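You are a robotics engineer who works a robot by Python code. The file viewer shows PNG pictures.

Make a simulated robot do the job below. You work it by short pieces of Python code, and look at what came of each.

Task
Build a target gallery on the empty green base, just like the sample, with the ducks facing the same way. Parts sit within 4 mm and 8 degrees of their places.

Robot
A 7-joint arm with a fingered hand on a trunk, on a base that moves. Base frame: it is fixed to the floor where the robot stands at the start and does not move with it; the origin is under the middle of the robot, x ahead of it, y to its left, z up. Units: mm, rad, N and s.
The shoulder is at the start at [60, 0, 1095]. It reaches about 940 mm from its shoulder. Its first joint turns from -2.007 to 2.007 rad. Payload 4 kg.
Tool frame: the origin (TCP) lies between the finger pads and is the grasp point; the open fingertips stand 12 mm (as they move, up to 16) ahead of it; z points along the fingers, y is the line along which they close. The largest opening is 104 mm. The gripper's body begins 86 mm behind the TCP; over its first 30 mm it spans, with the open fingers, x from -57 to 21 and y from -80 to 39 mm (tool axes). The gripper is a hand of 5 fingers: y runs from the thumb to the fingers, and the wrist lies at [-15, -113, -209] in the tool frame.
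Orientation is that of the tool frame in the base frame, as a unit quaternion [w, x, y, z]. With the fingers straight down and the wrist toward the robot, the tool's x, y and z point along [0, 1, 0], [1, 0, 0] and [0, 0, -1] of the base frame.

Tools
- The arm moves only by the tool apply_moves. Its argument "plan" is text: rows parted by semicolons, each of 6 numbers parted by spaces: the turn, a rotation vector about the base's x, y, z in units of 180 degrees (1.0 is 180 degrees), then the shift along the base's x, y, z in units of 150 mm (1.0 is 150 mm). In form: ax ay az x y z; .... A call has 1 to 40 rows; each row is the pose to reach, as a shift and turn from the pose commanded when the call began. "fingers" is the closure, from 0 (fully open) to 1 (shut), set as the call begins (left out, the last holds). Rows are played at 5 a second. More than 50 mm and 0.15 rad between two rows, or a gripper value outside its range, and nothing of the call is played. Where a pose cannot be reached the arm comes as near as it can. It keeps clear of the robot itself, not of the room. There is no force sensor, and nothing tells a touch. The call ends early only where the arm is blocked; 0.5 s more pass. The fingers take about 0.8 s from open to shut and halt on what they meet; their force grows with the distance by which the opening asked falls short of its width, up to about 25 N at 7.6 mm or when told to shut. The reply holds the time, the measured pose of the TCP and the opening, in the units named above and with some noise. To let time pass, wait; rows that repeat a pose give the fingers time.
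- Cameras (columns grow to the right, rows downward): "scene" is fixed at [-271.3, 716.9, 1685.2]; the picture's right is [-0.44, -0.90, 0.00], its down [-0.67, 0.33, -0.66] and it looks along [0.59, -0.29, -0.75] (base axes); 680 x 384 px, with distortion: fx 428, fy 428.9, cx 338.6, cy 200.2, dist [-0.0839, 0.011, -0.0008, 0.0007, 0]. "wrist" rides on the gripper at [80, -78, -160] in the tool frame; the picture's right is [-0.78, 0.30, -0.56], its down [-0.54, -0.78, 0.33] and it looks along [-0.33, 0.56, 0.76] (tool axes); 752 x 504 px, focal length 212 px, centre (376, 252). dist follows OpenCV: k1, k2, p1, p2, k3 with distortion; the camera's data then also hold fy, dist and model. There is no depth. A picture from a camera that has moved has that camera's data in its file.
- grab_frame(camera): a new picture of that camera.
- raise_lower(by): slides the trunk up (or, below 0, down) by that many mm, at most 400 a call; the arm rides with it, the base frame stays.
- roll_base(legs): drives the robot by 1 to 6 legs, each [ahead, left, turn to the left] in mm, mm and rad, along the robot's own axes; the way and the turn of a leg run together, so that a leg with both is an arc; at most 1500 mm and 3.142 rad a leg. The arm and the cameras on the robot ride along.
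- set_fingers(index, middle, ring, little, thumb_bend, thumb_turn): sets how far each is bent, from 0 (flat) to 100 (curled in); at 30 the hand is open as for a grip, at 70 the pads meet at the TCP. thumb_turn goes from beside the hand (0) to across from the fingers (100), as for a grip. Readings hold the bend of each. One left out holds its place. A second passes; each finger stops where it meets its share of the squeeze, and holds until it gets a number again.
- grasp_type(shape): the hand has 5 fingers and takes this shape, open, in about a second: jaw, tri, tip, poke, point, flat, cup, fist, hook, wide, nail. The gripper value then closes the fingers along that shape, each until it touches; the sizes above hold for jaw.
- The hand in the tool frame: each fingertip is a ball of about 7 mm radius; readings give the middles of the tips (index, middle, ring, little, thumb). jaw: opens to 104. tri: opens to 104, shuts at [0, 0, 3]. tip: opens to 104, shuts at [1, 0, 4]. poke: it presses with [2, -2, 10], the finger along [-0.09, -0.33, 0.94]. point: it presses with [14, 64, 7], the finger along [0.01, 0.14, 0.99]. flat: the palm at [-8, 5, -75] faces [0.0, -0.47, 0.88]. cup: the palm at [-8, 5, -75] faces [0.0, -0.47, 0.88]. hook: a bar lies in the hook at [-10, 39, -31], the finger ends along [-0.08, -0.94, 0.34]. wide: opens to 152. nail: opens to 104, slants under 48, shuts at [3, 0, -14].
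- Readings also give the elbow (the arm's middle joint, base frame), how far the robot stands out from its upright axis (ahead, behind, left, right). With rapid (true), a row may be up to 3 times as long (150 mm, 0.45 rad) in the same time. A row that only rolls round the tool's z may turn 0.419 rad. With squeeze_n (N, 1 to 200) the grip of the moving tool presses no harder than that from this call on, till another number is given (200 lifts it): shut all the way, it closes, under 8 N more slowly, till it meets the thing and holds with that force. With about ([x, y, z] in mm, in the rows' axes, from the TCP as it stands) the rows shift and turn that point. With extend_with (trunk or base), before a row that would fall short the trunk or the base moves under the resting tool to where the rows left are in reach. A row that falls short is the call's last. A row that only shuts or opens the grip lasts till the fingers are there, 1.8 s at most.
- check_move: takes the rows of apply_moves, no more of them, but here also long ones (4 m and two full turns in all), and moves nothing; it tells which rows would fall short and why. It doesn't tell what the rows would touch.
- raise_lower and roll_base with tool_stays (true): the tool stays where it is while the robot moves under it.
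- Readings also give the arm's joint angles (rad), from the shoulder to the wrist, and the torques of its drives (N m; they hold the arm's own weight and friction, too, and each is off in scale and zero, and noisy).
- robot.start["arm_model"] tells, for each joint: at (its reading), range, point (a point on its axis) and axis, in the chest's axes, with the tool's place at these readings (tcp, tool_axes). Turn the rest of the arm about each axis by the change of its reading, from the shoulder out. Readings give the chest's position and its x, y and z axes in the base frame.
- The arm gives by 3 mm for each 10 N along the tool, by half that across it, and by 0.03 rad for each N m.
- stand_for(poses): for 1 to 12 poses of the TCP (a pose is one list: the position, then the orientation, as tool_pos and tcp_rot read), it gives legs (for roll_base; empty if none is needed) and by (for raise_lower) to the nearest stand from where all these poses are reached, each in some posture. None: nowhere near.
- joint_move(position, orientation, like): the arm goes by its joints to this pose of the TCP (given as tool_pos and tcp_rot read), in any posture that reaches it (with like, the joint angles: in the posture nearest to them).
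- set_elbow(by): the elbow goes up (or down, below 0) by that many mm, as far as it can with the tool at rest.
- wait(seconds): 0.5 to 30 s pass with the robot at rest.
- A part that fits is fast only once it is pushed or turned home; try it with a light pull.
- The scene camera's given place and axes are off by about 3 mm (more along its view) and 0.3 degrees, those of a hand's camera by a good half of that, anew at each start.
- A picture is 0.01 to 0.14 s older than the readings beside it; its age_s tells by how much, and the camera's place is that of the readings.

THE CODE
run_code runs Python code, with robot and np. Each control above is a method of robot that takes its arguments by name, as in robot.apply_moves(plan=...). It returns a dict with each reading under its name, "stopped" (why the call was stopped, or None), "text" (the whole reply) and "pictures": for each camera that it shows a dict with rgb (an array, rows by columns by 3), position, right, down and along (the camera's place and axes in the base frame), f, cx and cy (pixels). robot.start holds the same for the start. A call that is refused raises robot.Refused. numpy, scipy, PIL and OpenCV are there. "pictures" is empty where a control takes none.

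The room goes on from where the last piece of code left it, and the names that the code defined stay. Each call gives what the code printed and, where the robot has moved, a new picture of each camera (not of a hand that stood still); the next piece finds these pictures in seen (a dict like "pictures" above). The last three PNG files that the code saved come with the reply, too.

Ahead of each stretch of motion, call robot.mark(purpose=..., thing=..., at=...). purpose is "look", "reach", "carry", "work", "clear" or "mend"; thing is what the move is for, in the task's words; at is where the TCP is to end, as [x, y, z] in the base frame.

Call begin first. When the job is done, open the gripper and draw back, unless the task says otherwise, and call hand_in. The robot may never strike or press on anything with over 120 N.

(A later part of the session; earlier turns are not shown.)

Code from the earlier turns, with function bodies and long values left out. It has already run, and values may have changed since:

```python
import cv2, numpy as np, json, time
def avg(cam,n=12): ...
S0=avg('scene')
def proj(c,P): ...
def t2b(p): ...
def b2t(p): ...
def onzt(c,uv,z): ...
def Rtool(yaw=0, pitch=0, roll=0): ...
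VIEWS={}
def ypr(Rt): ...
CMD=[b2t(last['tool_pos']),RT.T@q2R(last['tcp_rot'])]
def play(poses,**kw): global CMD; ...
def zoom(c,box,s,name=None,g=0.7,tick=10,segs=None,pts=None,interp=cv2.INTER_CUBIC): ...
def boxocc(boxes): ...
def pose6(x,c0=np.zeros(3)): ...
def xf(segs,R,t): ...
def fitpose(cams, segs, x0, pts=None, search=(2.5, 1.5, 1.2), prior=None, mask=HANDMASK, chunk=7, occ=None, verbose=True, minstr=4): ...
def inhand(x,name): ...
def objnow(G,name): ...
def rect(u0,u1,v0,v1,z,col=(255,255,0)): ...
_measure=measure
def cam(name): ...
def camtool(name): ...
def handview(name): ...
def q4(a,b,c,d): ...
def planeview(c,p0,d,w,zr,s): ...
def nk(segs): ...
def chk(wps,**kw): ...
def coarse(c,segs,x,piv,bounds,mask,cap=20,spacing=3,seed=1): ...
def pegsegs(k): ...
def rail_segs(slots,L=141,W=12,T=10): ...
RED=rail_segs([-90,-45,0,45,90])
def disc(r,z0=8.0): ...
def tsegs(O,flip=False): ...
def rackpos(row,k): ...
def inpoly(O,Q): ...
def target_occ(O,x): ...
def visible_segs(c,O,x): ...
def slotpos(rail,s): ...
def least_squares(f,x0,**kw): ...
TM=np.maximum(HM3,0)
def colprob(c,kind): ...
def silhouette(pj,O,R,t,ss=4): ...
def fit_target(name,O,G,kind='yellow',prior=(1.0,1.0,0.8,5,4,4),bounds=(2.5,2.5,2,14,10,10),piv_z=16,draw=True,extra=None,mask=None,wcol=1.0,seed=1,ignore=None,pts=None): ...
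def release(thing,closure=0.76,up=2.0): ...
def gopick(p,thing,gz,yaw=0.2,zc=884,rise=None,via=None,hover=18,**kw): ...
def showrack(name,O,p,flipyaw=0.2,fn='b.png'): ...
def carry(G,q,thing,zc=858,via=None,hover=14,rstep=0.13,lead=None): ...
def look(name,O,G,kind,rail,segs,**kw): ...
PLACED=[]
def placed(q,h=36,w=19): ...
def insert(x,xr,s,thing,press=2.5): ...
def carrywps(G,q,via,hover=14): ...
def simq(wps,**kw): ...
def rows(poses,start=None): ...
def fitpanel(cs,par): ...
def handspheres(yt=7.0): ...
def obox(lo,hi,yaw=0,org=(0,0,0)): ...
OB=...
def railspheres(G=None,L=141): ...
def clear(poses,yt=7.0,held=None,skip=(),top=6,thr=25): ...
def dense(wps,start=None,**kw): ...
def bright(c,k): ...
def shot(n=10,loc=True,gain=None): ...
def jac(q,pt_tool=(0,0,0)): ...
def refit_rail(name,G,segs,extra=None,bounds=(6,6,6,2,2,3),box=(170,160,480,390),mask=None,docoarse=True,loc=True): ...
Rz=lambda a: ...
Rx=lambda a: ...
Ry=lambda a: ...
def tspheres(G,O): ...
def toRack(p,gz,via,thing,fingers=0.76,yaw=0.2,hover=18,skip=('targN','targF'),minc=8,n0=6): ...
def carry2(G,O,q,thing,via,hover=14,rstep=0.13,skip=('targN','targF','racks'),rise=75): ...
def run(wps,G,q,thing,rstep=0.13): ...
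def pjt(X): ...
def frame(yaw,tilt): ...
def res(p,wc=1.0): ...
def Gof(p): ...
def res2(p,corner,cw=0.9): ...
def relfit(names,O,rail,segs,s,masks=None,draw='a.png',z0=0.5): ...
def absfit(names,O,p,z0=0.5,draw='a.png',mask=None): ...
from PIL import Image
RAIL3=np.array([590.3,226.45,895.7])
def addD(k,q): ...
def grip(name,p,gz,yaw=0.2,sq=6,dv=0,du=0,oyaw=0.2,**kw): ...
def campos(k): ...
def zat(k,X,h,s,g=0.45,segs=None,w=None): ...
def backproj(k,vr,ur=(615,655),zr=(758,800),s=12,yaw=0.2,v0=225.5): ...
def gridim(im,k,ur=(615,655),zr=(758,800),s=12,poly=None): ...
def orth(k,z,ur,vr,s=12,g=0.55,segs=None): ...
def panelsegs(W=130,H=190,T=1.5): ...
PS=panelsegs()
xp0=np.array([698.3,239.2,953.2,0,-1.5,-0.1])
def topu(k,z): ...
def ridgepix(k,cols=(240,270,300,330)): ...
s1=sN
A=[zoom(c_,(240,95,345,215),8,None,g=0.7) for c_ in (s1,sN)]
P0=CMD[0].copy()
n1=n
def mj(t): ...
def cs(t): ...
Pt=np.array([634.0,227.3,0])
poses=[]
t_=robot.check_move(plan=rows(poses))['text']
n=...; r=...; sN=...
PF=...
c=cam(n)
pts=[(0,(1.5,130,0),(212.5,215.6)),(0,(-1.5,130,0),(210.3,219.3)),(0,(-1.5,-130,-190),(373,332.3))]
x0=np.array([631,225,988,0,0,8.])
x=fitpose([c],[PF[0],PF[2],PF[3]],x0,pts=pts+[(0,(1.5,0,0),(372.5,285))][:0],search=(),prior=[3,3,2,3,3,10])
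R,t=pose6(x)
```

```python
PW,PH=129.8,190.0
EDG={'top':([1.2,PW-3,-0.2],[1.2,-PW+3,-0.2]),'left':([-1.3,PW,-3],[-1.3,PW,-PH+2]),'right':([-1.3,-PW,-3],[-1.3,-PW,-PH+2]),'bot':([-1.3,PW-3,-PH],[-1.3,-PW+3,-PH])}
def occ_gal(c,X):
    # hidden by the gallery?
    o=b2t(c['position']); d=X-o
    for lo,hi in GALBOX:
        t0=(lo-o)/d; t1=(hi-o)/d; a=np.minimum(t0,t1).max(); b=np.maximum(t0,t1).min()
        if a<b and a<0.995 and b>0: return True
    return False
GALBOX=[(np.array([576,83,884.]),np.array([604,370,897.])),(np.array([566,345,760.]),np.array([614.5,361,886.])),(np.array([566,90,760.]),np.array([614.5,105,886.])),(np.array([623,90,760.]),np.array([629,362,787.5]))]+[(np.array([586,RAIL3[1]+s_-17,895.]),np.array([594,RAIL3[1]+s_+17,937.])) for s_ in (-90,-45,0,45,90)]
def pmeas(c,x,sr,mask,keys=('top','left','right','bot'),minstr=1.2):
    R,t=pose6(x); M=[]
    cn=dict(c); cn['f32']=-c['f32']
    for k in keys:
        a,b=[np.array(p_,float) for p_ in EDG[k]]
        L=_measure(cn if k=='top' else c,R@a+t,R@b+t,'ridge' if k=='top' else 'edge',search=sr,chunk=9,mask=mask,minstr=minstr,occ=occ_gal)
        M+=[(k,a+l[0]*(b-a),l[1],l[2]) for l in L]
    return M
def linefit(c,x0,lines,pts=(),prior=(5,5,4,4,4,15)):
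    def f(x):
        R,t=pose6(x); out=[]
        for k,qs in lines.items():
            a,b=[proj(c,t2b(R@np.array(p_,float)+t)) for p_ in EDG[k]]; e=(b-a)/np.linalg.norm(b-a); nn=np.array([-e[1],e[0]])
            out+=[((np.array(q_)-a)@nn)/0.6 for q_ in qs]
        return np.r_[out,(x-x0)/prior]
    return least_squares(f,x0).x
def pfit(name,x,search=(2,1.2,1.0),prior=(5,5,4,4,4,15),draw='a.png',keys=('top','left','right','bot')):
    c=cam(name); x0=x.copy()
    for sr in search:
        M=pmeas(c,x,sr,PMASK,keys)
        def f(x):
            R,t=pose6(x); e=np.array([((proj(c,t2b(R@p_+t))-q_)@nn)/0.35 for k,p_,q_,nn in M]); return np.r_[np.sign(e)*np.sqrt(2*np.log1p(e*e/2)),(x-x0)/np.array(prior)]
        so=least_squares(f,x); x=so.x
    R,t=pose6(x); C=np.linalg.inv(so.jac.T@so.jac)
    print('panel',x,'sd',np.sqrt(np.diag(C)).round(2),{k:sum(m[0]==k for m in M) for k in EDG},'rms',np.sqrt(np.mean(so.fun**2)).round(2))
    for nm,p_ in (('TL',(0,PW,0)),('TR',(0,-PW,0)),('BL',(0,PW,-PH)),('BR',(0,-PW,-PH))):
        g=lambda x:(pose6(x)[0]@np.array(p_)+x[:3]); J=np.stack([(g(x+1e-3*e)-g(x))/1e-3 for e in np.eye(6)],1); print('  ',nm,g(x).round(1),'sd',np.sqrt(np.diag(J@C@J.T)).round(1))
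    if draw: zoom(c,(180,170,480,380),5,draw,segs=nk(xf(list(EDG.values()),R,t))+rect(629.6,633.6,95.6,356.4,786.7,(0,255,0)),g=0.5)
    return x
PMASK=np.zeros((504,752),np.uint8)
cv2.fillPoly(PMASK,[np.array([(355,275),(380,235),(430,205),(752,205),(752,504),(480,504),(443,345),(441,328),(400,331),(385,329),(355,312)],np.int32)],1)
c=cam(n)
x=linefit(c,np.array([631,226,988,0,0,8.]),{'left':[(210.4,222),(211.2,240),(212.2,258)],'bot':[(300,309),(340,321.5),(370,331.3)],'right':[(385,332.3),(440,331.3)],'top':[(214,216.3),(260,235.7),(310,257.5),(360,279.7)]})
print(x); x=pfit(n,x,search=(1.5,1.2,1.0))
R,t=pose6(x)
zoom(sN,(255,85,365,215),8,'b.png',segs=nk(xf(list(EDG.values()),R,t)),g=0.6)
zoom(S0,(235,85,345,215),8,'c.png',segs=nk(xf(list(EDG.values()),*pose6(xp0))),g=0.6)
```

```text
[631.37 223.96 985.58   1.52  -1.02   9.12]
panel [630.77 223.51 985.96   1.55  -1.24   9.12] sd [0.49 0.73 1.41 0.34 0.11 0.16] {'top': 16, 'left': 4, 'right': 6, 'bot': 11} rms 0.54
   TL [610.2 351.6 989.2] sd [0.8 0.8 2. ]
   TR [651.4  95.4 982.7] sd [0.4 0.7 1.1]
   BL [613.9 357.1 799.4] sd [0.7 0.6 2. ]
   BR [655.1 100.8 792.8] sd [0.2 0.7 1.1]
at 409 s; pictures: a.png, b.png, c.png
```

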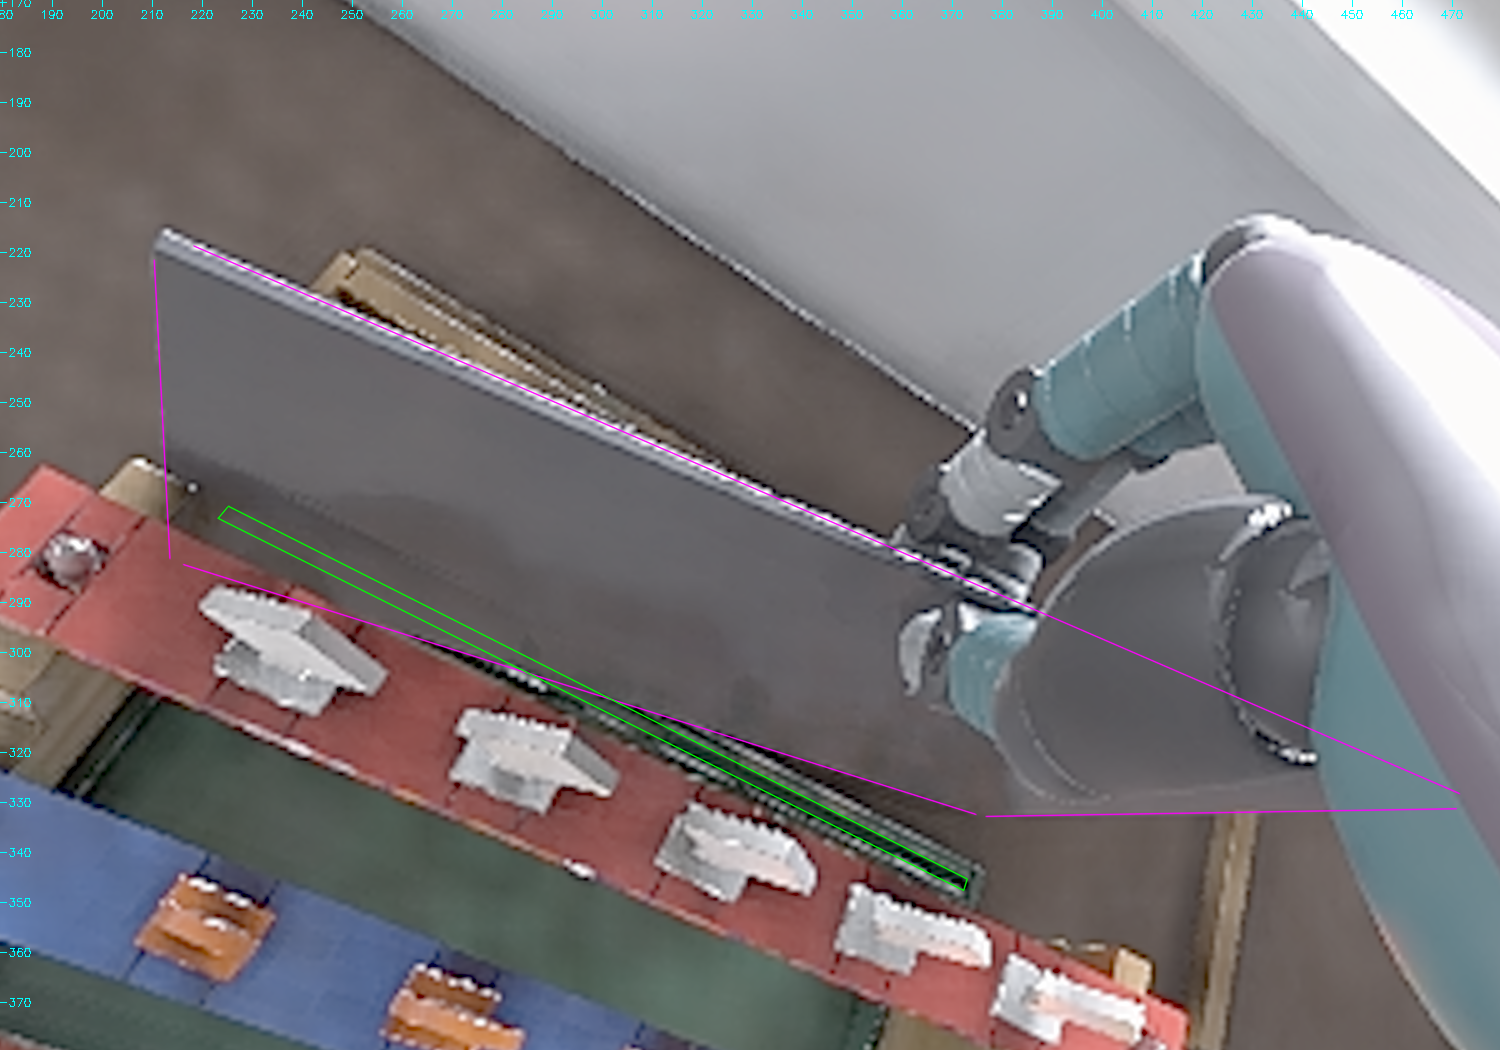

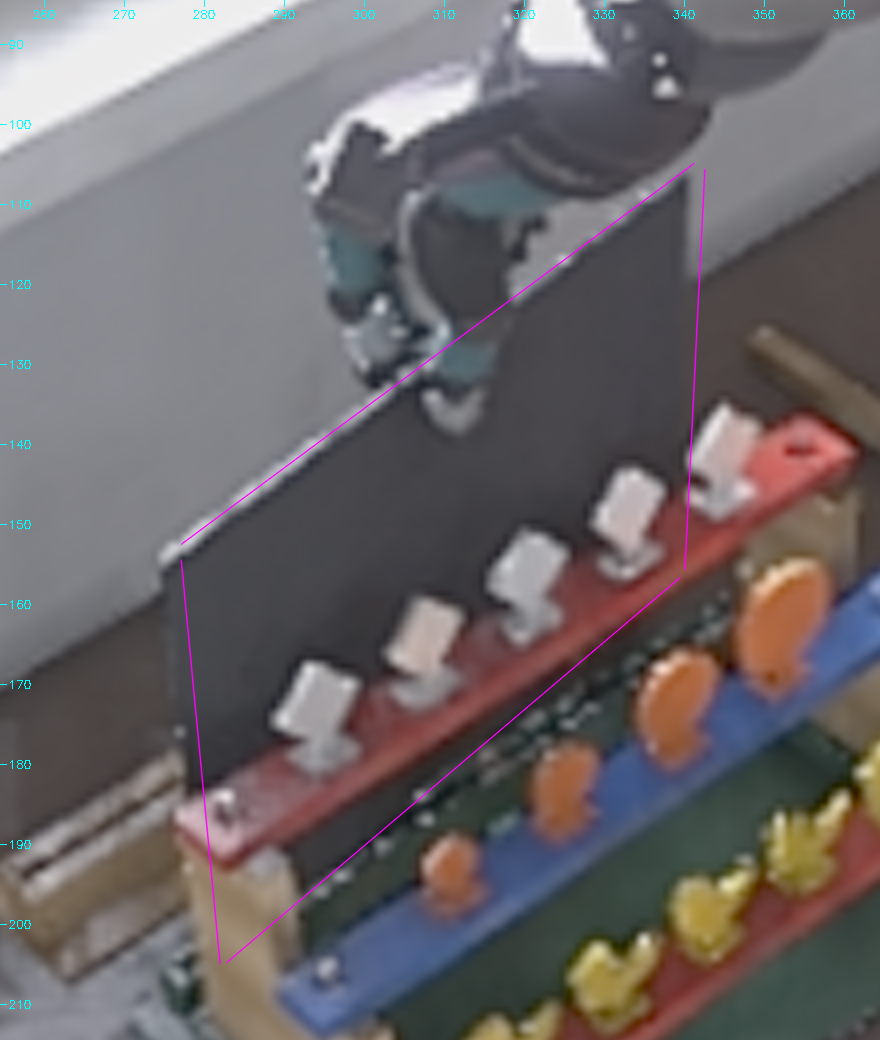

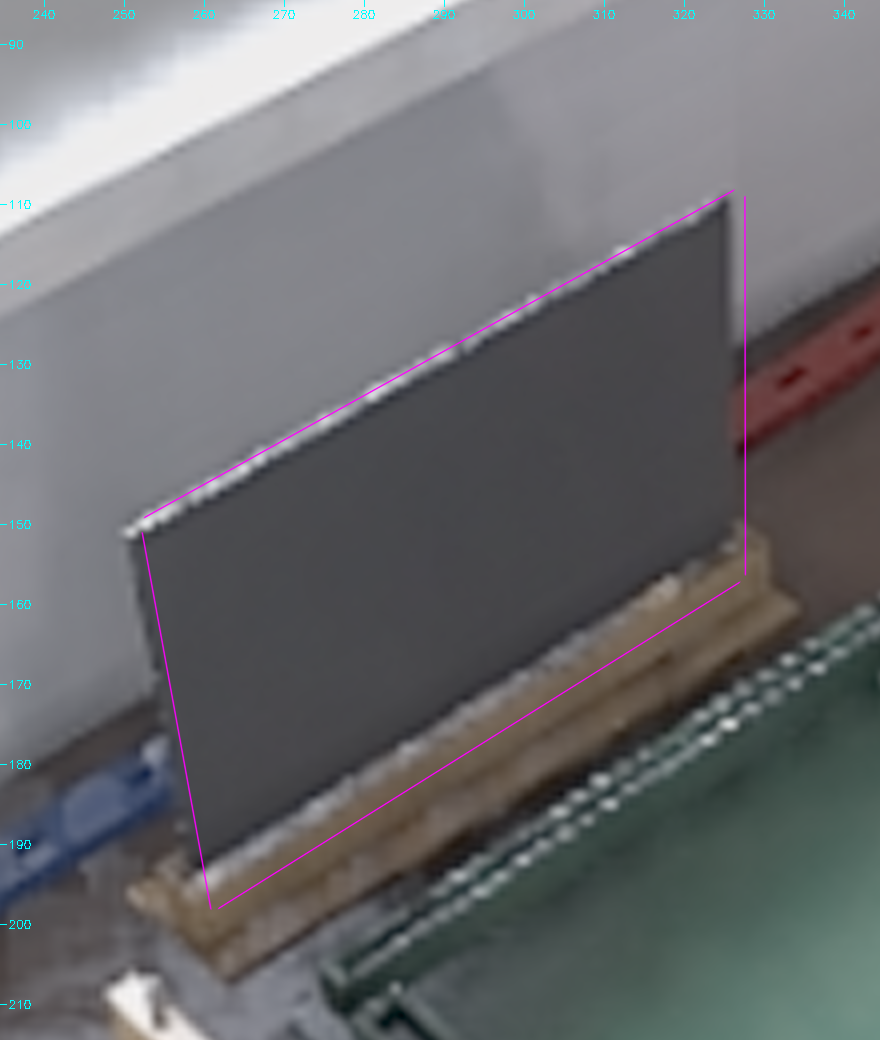

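```python
xr=fitpose([cam(n)],RED,np.r_[RAIL3,0,0,0.2],search=(2,1.2,1.0),prior=[2,2,0.15,0.1,0.3,0.3],minstr=2.5,mask=TM,occ=boxocc(PLACED))
G=inhand(x,n); xA=x.copy(); nA=n
P0=CMD[0].copy(); poses=[]
for k in range(1,8):
    a=cs(k/7.0); poses.append((P0+np.array([-2.0*a*a,-2.6*a,0.5*a]),Rtool(0.2-9.3*a)))
t_=robot.check_move(plan=rows(poses))['text']; print(t_[:40])
if t_.startswith('every row'):
    r=play(poses); print(r['fingertips'],r['bend'])
    n=shot(n=20); c=cam(n); x=objnow(G,n); print(x)
    zoom(c,(180,170,480,380),5,'a.png',segs=nk(xf(list(EDG.values()),*pose6(x)))+rect(629.6,633.6,95.6,356.4,786.7,(0,255,0)),g=0.5)
```

```text
fit [589.43 226.35 895.86  -0.03   0.15   0.43] sd [0.06 0.11 0.13 0.09 0.27 0.03] n [100] rms 0.84
every row is in reach
fingertips at the 
t 410.6 stop None | tcp(t) [630.18 225.17 973.2 ] ypr [-8.77 -0.25  0.06] w 0.2 | q [-0.621, 0.44, -0.468, 1.899, -0.201, 0.253, 0.593] elbow [ 249.  215. 1412.]
   err [-1.82  0.47  0.1 ] [-0.02  0.26  0.33] rows 7 torq [0.23, -19.13, -3.25, -10.72, -0.24, -1.85, 0.14]
[[8.2, 2.5, 3.7], [-9.2, 6.4, 3.5], [-24.8, -5.0, -64.9], [-36.9, -6.3, -69.8], [-1.9, -6.9, 2.9]] [71.0, 70.0, 100.0, 100.0, 70.0, 100.0]
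loc w147 [ 0.4  -0.05 -0.23] [-0.03 -0.01 -0.08] 105
[628.47 220.51 987.     1.38  -1.18  -0.07]
at 411 s; pictures: scene, wrist, a.png
```

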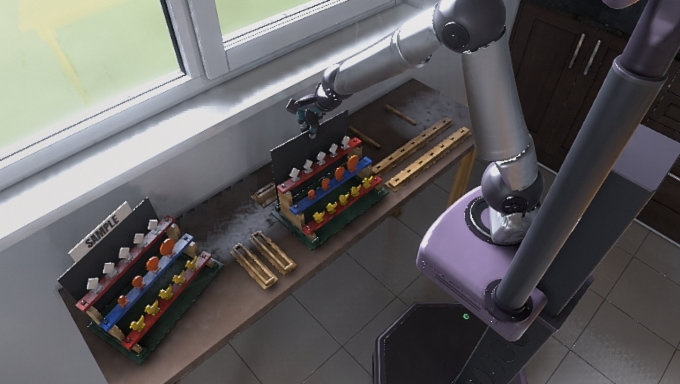

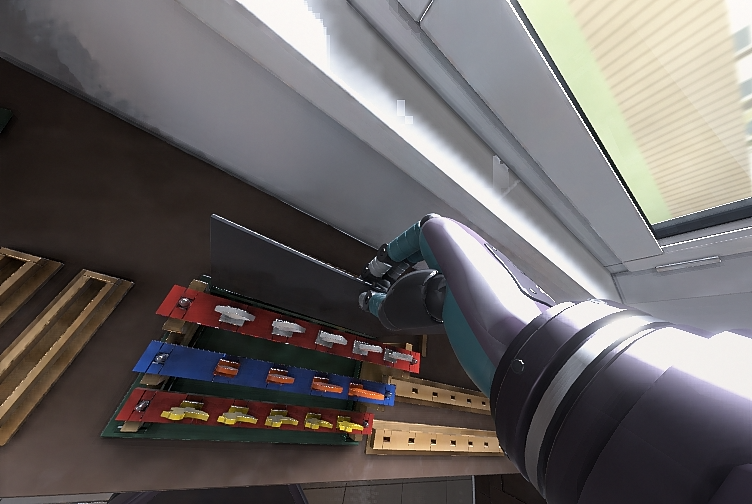

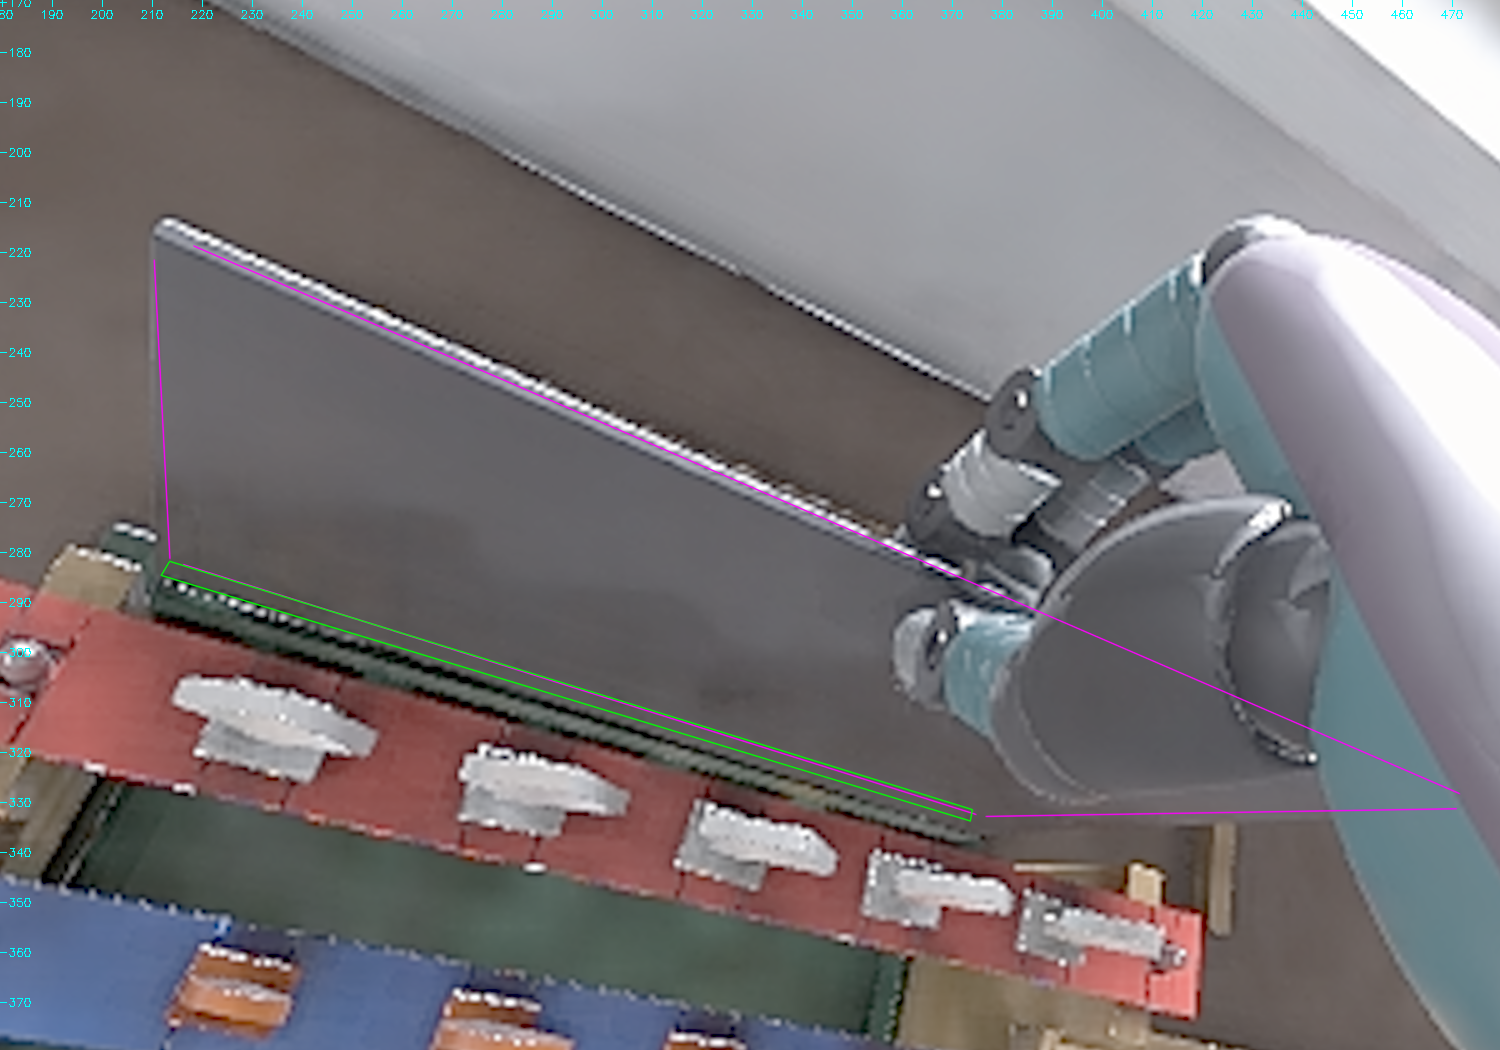

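```python
x=linefit(c,x,{'left':[(210.2,222),(210.2,250),(210.5,275)],'bot':[(240,292.5),(300,311.5),(365,333)],'right':[(385,335.5),(435,333.2)],'top':[(215,214.2),(260,233.7),(310,256),(355,276.5)]}); print(x)
x=pfit(n,x,search=(1.5,1.2,1.0))
xr=fitpose([cam(n)],RED,np.r_[RAIL3,0,0,0.2],search=(2,1.2,1.0),prior=[2,2,0.15,0.1,0.3,0.3],minstr=2.5,mask=TM,occ=boxocc(PLACED))
print('std',VIEWS[n]['std'])
S_=nk(xf(list(EDG.values()),*pose6(x)))+rect(629.6,633.6,95.6,356.4,786.7,(0,255,0))
A=[zoom(c,b_,14,None,g=0.4,tick=5,segs=sg) for sg in (None,S_) for b_ in ((195,265,245,305),(345,315,395,355))]
Image.fromarray(np.vstack([np.hstack(A[:2]),np.hstack(A[2:])])).save('b.png')
```

```text
[628.97 221.42 987.57   1.61   0.28  -0.58]
panel [630.34 222.97 983.38   0.96   1.17  -0.88] sd [0.41 0.44 1.02 0.19 0.11 0.11] {'top': 16, 'left': 6, 'right': 7, 'bot': 16} rms 0.78
   TL [632.3 352.7 985.5] sd [0.6 0.4 1.3]
   TR [628.3  93.2 981.2] sd [0.3 0.4 0.9]
   BL [628.5 355.9 795.6] sd [0.4 0.4 1.3]
   BR [624.5  96.4 791.3] sd [0.2 0.4 0.9]
fit [589.65 225.95 895.93   0.    -0.26   0.22] sd [0.06 0.1  0.14 0.09 0.26 0.03] n [117] rms 0.92
std 3.7179558
at 411 s; pictures: a.png, b.png
```

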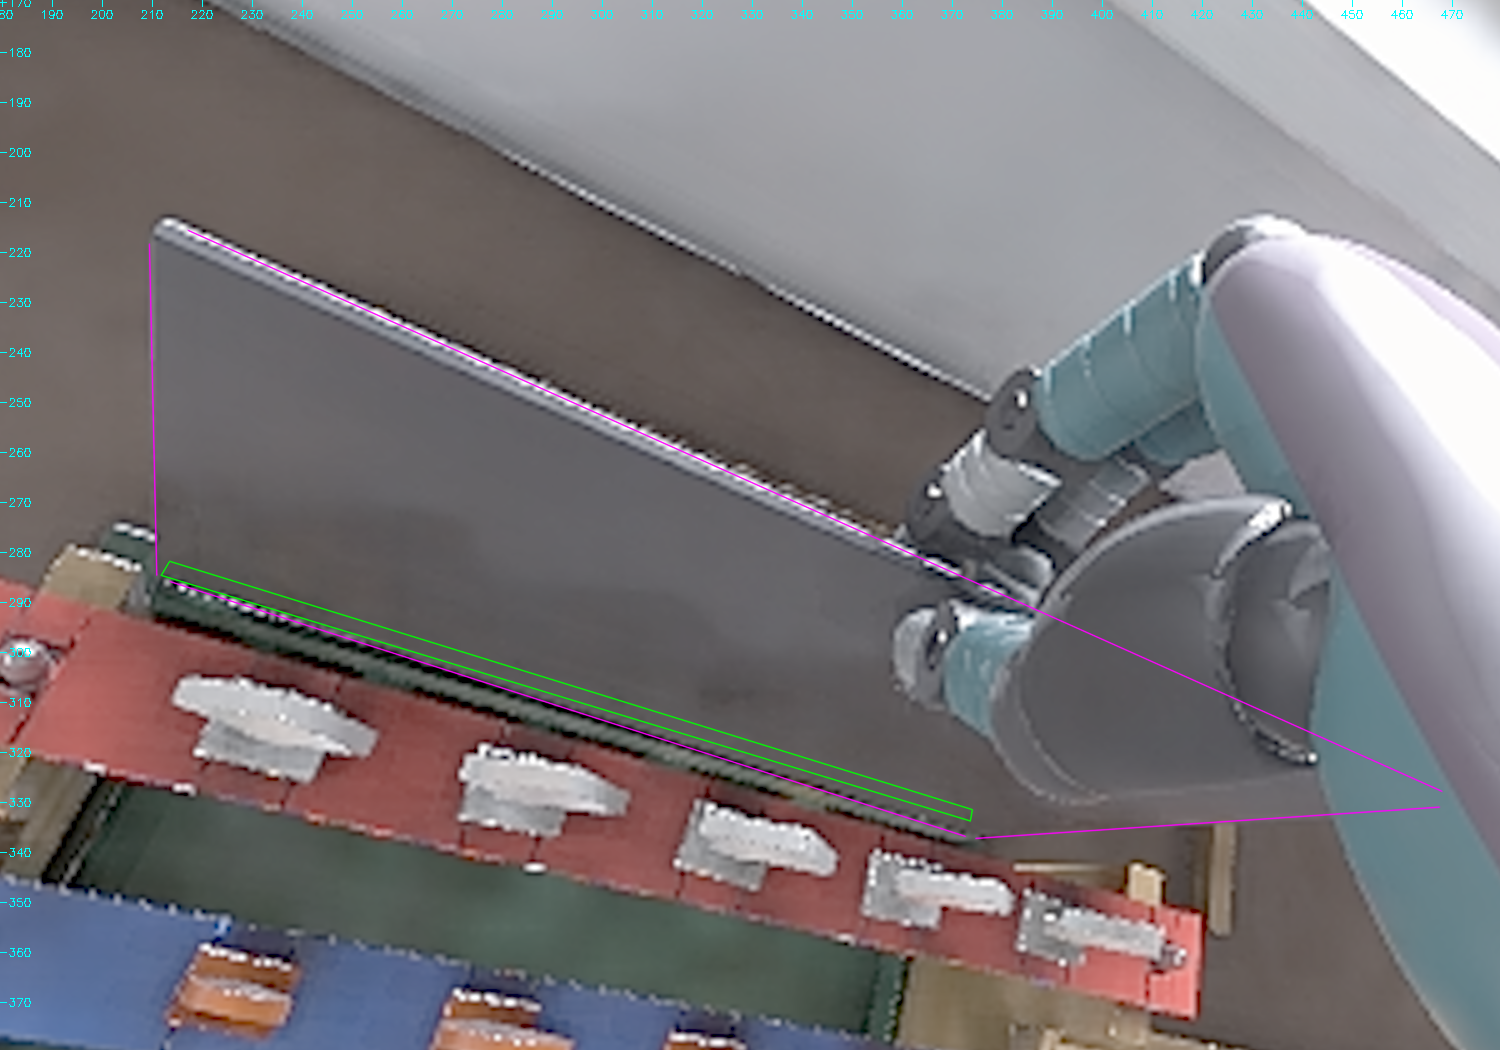

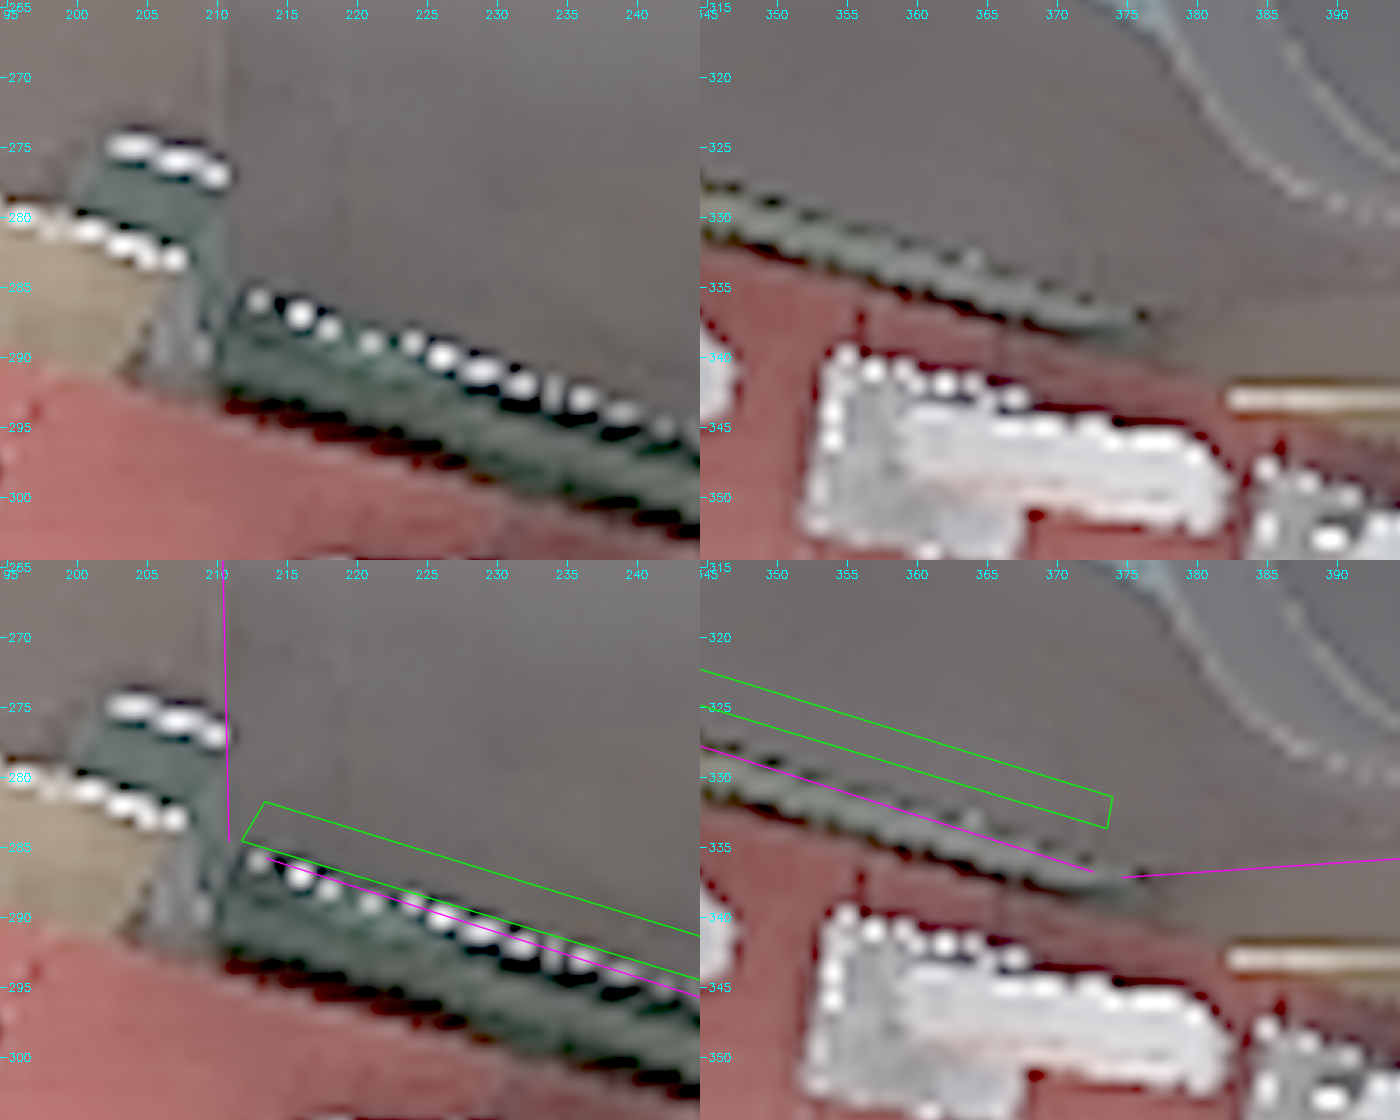

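```python
r_=robot.grab_frame(camera='wrist'); print(r_.get('t'),r_['text'][:200])
nB=n; n=shot(n=30); c=cam(n)
r_=robot.grab_frame(camera='wrist'); print(r_.get('t'))
x=pfit(n,x,search=(1.5,1.0),keys=('top','left','right'),prior=(5,5,1,4,4,15),draw=None)
print(np.abs(VIEWS[n]['f32']-VIEWS[nB]['f32'])[200:340,200:360].mean())
# picture straightened along the slot, at the height of its mouth
def strip(k,z,ur=(615,645),vr=(85,367),su=10,sv=5.5,g=0.5,segs=None):
    c=cam(k); us=ur[1]-(np.arange(int((ur[1]-ur[0])*su))+.5)/su; vs=vr[1]-(np.arange(int((vr[1]-vr[0])*sv))+.5)/sv
    UU,VV=np.meshgrid(us,vs,indexing='ij'); uv=proj(c,t2b(np.stack([UU,VV,np.full_like(UU,z)],-1))).astype(np.float32)
    im=cv2.remap(c['f32'].astype(np.float32),uv[...,0],uv[...,1],cv2.INTER_CUBIC); im=cv2.blur(im,(25,1)); im=im/np.percentile(im,98); im=(255*im.clip(0,1)**g).astype(np.uint8)
    for u in range(int(np.ceil(ur[0]/5))*5,int(ur[1]),5):
        y=int((ur[1]-u)*su); cv2.line(im,(0,y),(40,y),(0,255,255),1); cv2.line(im,(im.shape[1]-30,y),(im.shape[1],y),(0,255,255),1); cv2.putText(im,str(u),(2,y-2),0,0.4,(0,255,255),1)
    for v in range(int(np.ceil(vr[0]/10))*10,int(vr[1]),10):
        x_=int((vr[1]-v)*sv); cv2.line(im,(x_,0),(x_,8),(0,255,255),1); cv2.putText(im,str(v),(x_+2,18),0,0.4,(0,255,255),1)
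    for sg in segs or []:
        P_=[onzt(c,proj(c,t2b(np.array(p_,float))),z) for p_ in sg[:2]]
        cv2.line(im,*[(int((vr[1]-p_[1])*sv),int((ur[1]-p_[0])*su)) for p_ in P_],sg[2] if len(sg)>2 else (255,0,255),1,cv2.LINE_AA)
    return im
S_=nk(xf([EDG[k] for k in ('left','right','bot')],*pose6(x)))+rect(629.6,633.6,95.6,356.4,786.7,(0,255,0))
Image.fromarray(np.vstack([strip(n,786.7),strip(n,786.7,segs=S_),strip('w145',786.7)])).save('a.png')
```

```text
None taken
loc w148 [ 0.4  -0.05 -0.23] [-0.03 -0.01 -0.08] 105
None
panel [629.93 223.06 983.97   1.06   0.78  -0.92] sd [0.37 0.39 0.85 0.19 0.21 0.12] {'top': 16, 'left': 6, 'right': 7, 'bot': 0} rms 0.43
   TL [632.  352.8 986.4] sd [0.5 0.4 1.1]
   TR [627.8  93.3 981.6] sd [0.4 0.4 0.8]
   BL [629.5 356.4 796.4] sd [0.7 0.4 1.1]
   BR [625.2  96.8 791.6] sd [0.4 0.4 0.8]
0.2669509
at 411 s; pictures: a.png
```

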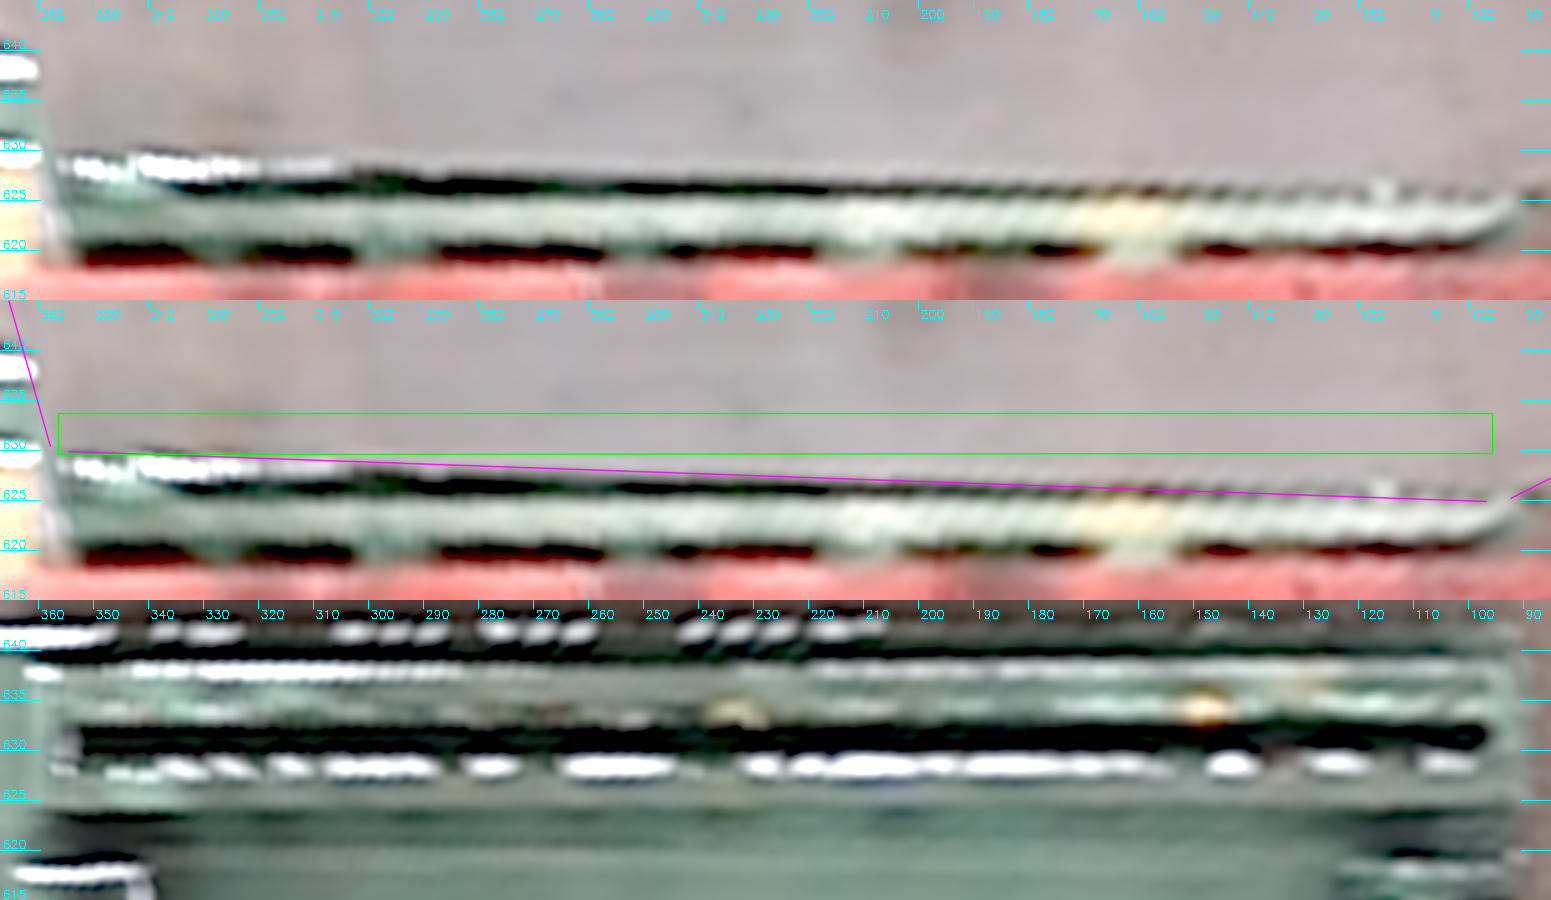

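```python
robot.mark(purpose='work',thing='black back panel',at=t2b(np.array([633.5,225,942.])).tolist())
G=inhand(x,n); xB=x.copy(); nB=n
P0=CMD[0].copy(); poses=[]; y0=ypr(CMD[1])[0]
for k in range(1,6):
    a=cs(k/5.0); poses.append((P0+np.array([3.3*a,-0.4*a,-2.6*a]),Rtool(y0+1.15*a)))
r=play(poses); print(r['fingertips'],r['bend'])
n=shot(n=24); c=cam(n); x=objnow(G,n); print(x)
x=pfit(n,x,search=(3,1.5,1.0),keys=('top','left','right'),prior=(5,5,1.5,4,4,15))
print('depth of grip',x[2]-camtool(n)[0][2])
S_=nk(xf([EDG[k] for k in ('left','right','bot')],*pose6(x)))+rect(629.6,633.6,95.6,356.4,786.7,(0,255,0))
Image.fromarray(np.vstack([strip(n,786.7),strip(n,786.7,segs=S_)])).save('b.png')
```

```text
t 411.9 stop None | tcp(t) [633.92 224.77 971.3 ] ypr [-7.88 -0.26  0.22] w 0.2 | q [-0.59, 0.447, -0.44, 1.888, -0.194, 0.246, 0.565] elbow [ 257.  216. 1410.]
   err [-1.38  0.47  0.8 ] [-0.19  0.29  0.07] rows 5 torq [0.85, -19.38, -2.8, -10.49, -0.1, -1.98, 0.07]
[[8.2, 2.5, 3.7], [-9.2, 6.4, 3.5], [-24.8, -5.0, -64.9], [-36.9, -6.3, -69.8], [-1.2, -7.2, 2.8]] [71.0, 70.0, 100.0, 100.0, 70.0, 100.0]
loc w149 [ 0.4  -0.31 -0.28] [-0.06 -0.01 -0.1 ] 97
[633.84 222.4  981.81   0.88   0.84  -0.03]
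panel [633.56 221.86 982.38   1.42   0.56  -0.42] sd [0.47 0.45 1.12 0.19 0.25 0.14] {'top': 16, 'left': 7, 'right': 6, 'bot': 0} rms 0.52
   TL [634.5 351.6 985.6] sd [0.7 0.5 1.4]
   TR [632.6  92.1 979.2] sd [0.4 0.4 1. ]
   BL [632.7 356.3 795.7] sd [0.7 0.4 1.4]
   BR [630.7  96.8 789.2] sd [0.5 0.4 1. ]
depth of grip 11.3592891950982
at 412 s; pictures: scene, wrist, a.png, b.png
```

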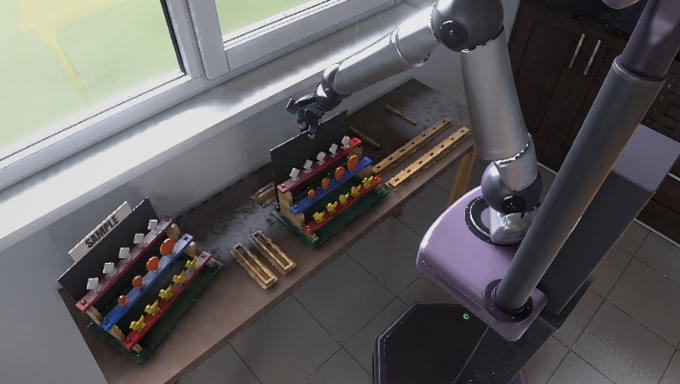

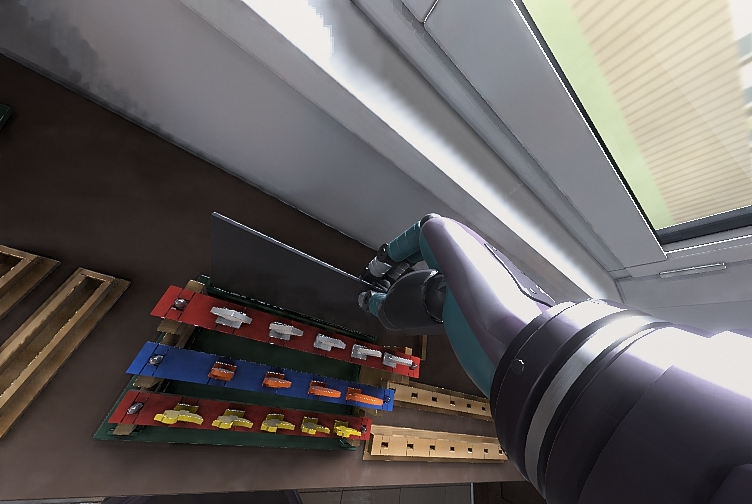

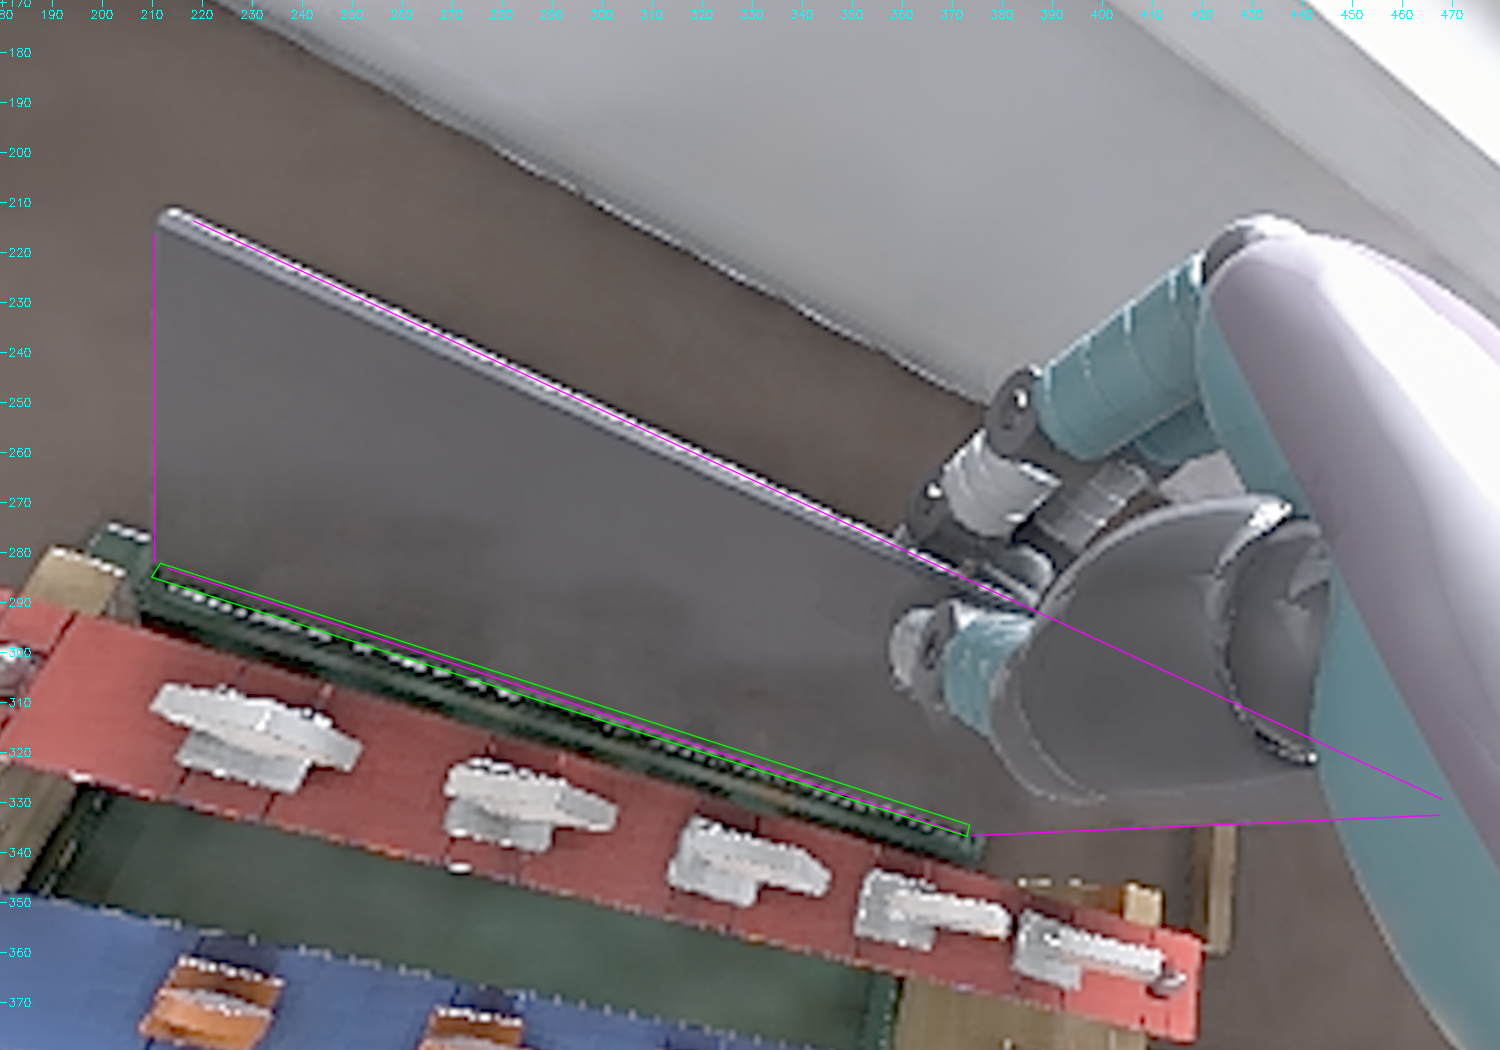

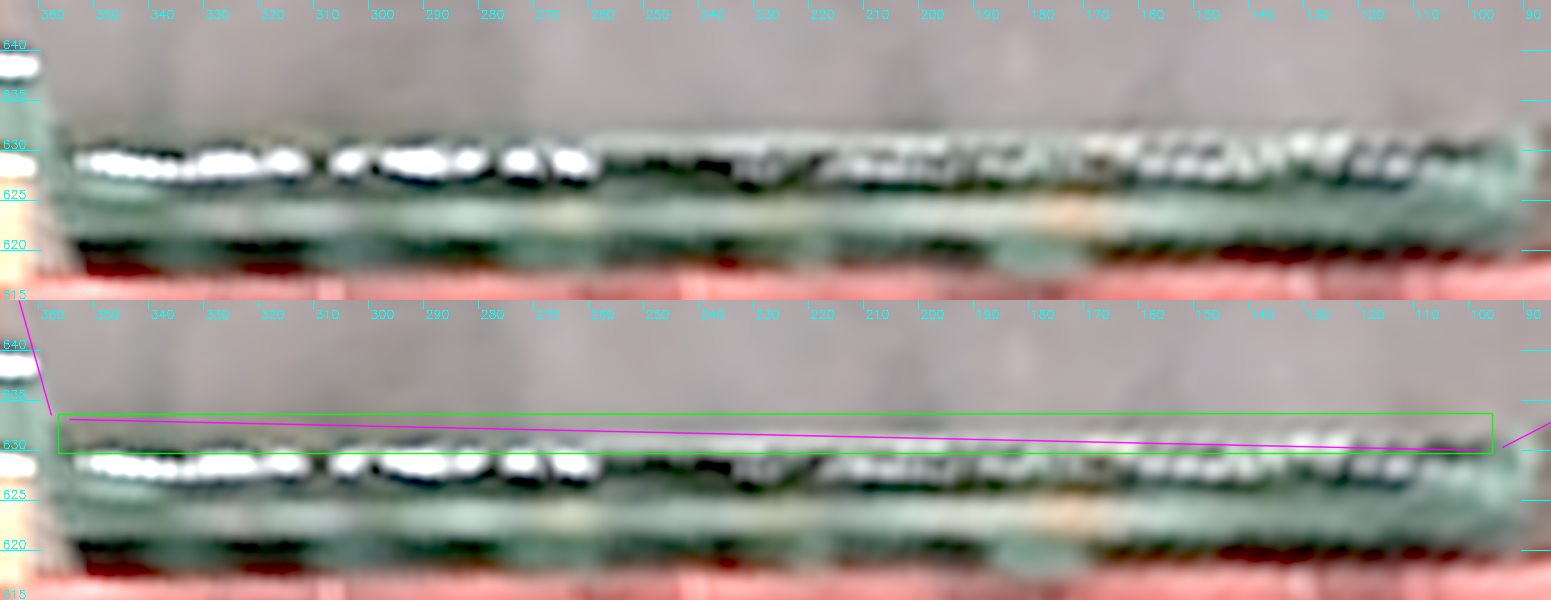

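```python
G=inhand(x,n); xC=x.copy(); nC=n
P0=CMD[0].copy(); y0=ypr(CMD[1])[0]
poses=[(P0+np.array([0,-0.5*a,-dz]),Rtool(y0+0.55*a)) for a,dz in ((0.4,0.3),(0.8,1.2),(1,2.7),(1,4.5),(1,6.5),(1,8.5),(1,10.8),(1,13))]
r=play(poses); print(r['fingertips'],r['bend'])
n=shot(n=24); c=cam(n); x=objnow(G,n); print(x)
x=pfit(n,x,search=(3,1.5,1.0),keys=('top','left','right'),prior=(5,5,2.5,4,4,15))
print('depth of grip',x[2]-camtool(n)[0][2])
S_=nk(xf([EDG[k] for k in ('left','right','bot')],*pose6(x)))+rect(629.6,633.6,95.6,356.4,786.7,(0,255,0))
Image.fromarray(np.vstack([strip(n,786.7),strip(n,786.7,segs=S_)])).save('b.png')
```

```text
t 414.3 stop None | tcp(t) [634.33 223.71 957.7 ] ypr [-7.31 -0.06 -0.25] w 0.2 | q [-0.569, 0.471, -0.422, 1.906, -0.185, 0.195, 0.553] elbow [ 260.  217. 1406.]
   err [-0.97 -0.09  0.2 ] [0.25 0.03 0.09] rows 8 torq [0.56, -20.08, -2.54, -9.69, 0.02, -1.74, 0.14]
[[5.7, 3.8, 4.3], [-10.2, 5.4, 3.2], [-24.8, -5.0, -64.9], [-36.9, -6.3, -69.8], [0.5, -6.6, 2.8]] [70.0, 70.0, 100.0, 100.0, 71.0, 100.0]
loc w150 [ 0.2  -0.16 -0.13] [-0.02  0.02 -0.02] 91
[633.85 221.06 968.71   1.87   0.33   0.26]
panel [633.22 220.29 970.34   3.59   0.14  -0.26] sd [0.55 0.5  1.31 0.16 0.25 0.15] {'top': 16, 'left': 7, 'right': 7, 'bot': 0} rms 0.51
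   TL [633.8 349.8 978.5] sd [0.8 0.5 1.5]
   TR [632.6  90.7 962.2] sd [0.4 0.5 1.2]
   BL [633.4 361.7 788.8] sd [0.7 0.4 1.6]
   BR [632.2 102.6 772.6] sd [0.5 0.4 1.2]
depth of grip 12.968262235380621
at 414 s; pictures: scene, wrist, a.png, b.png
```

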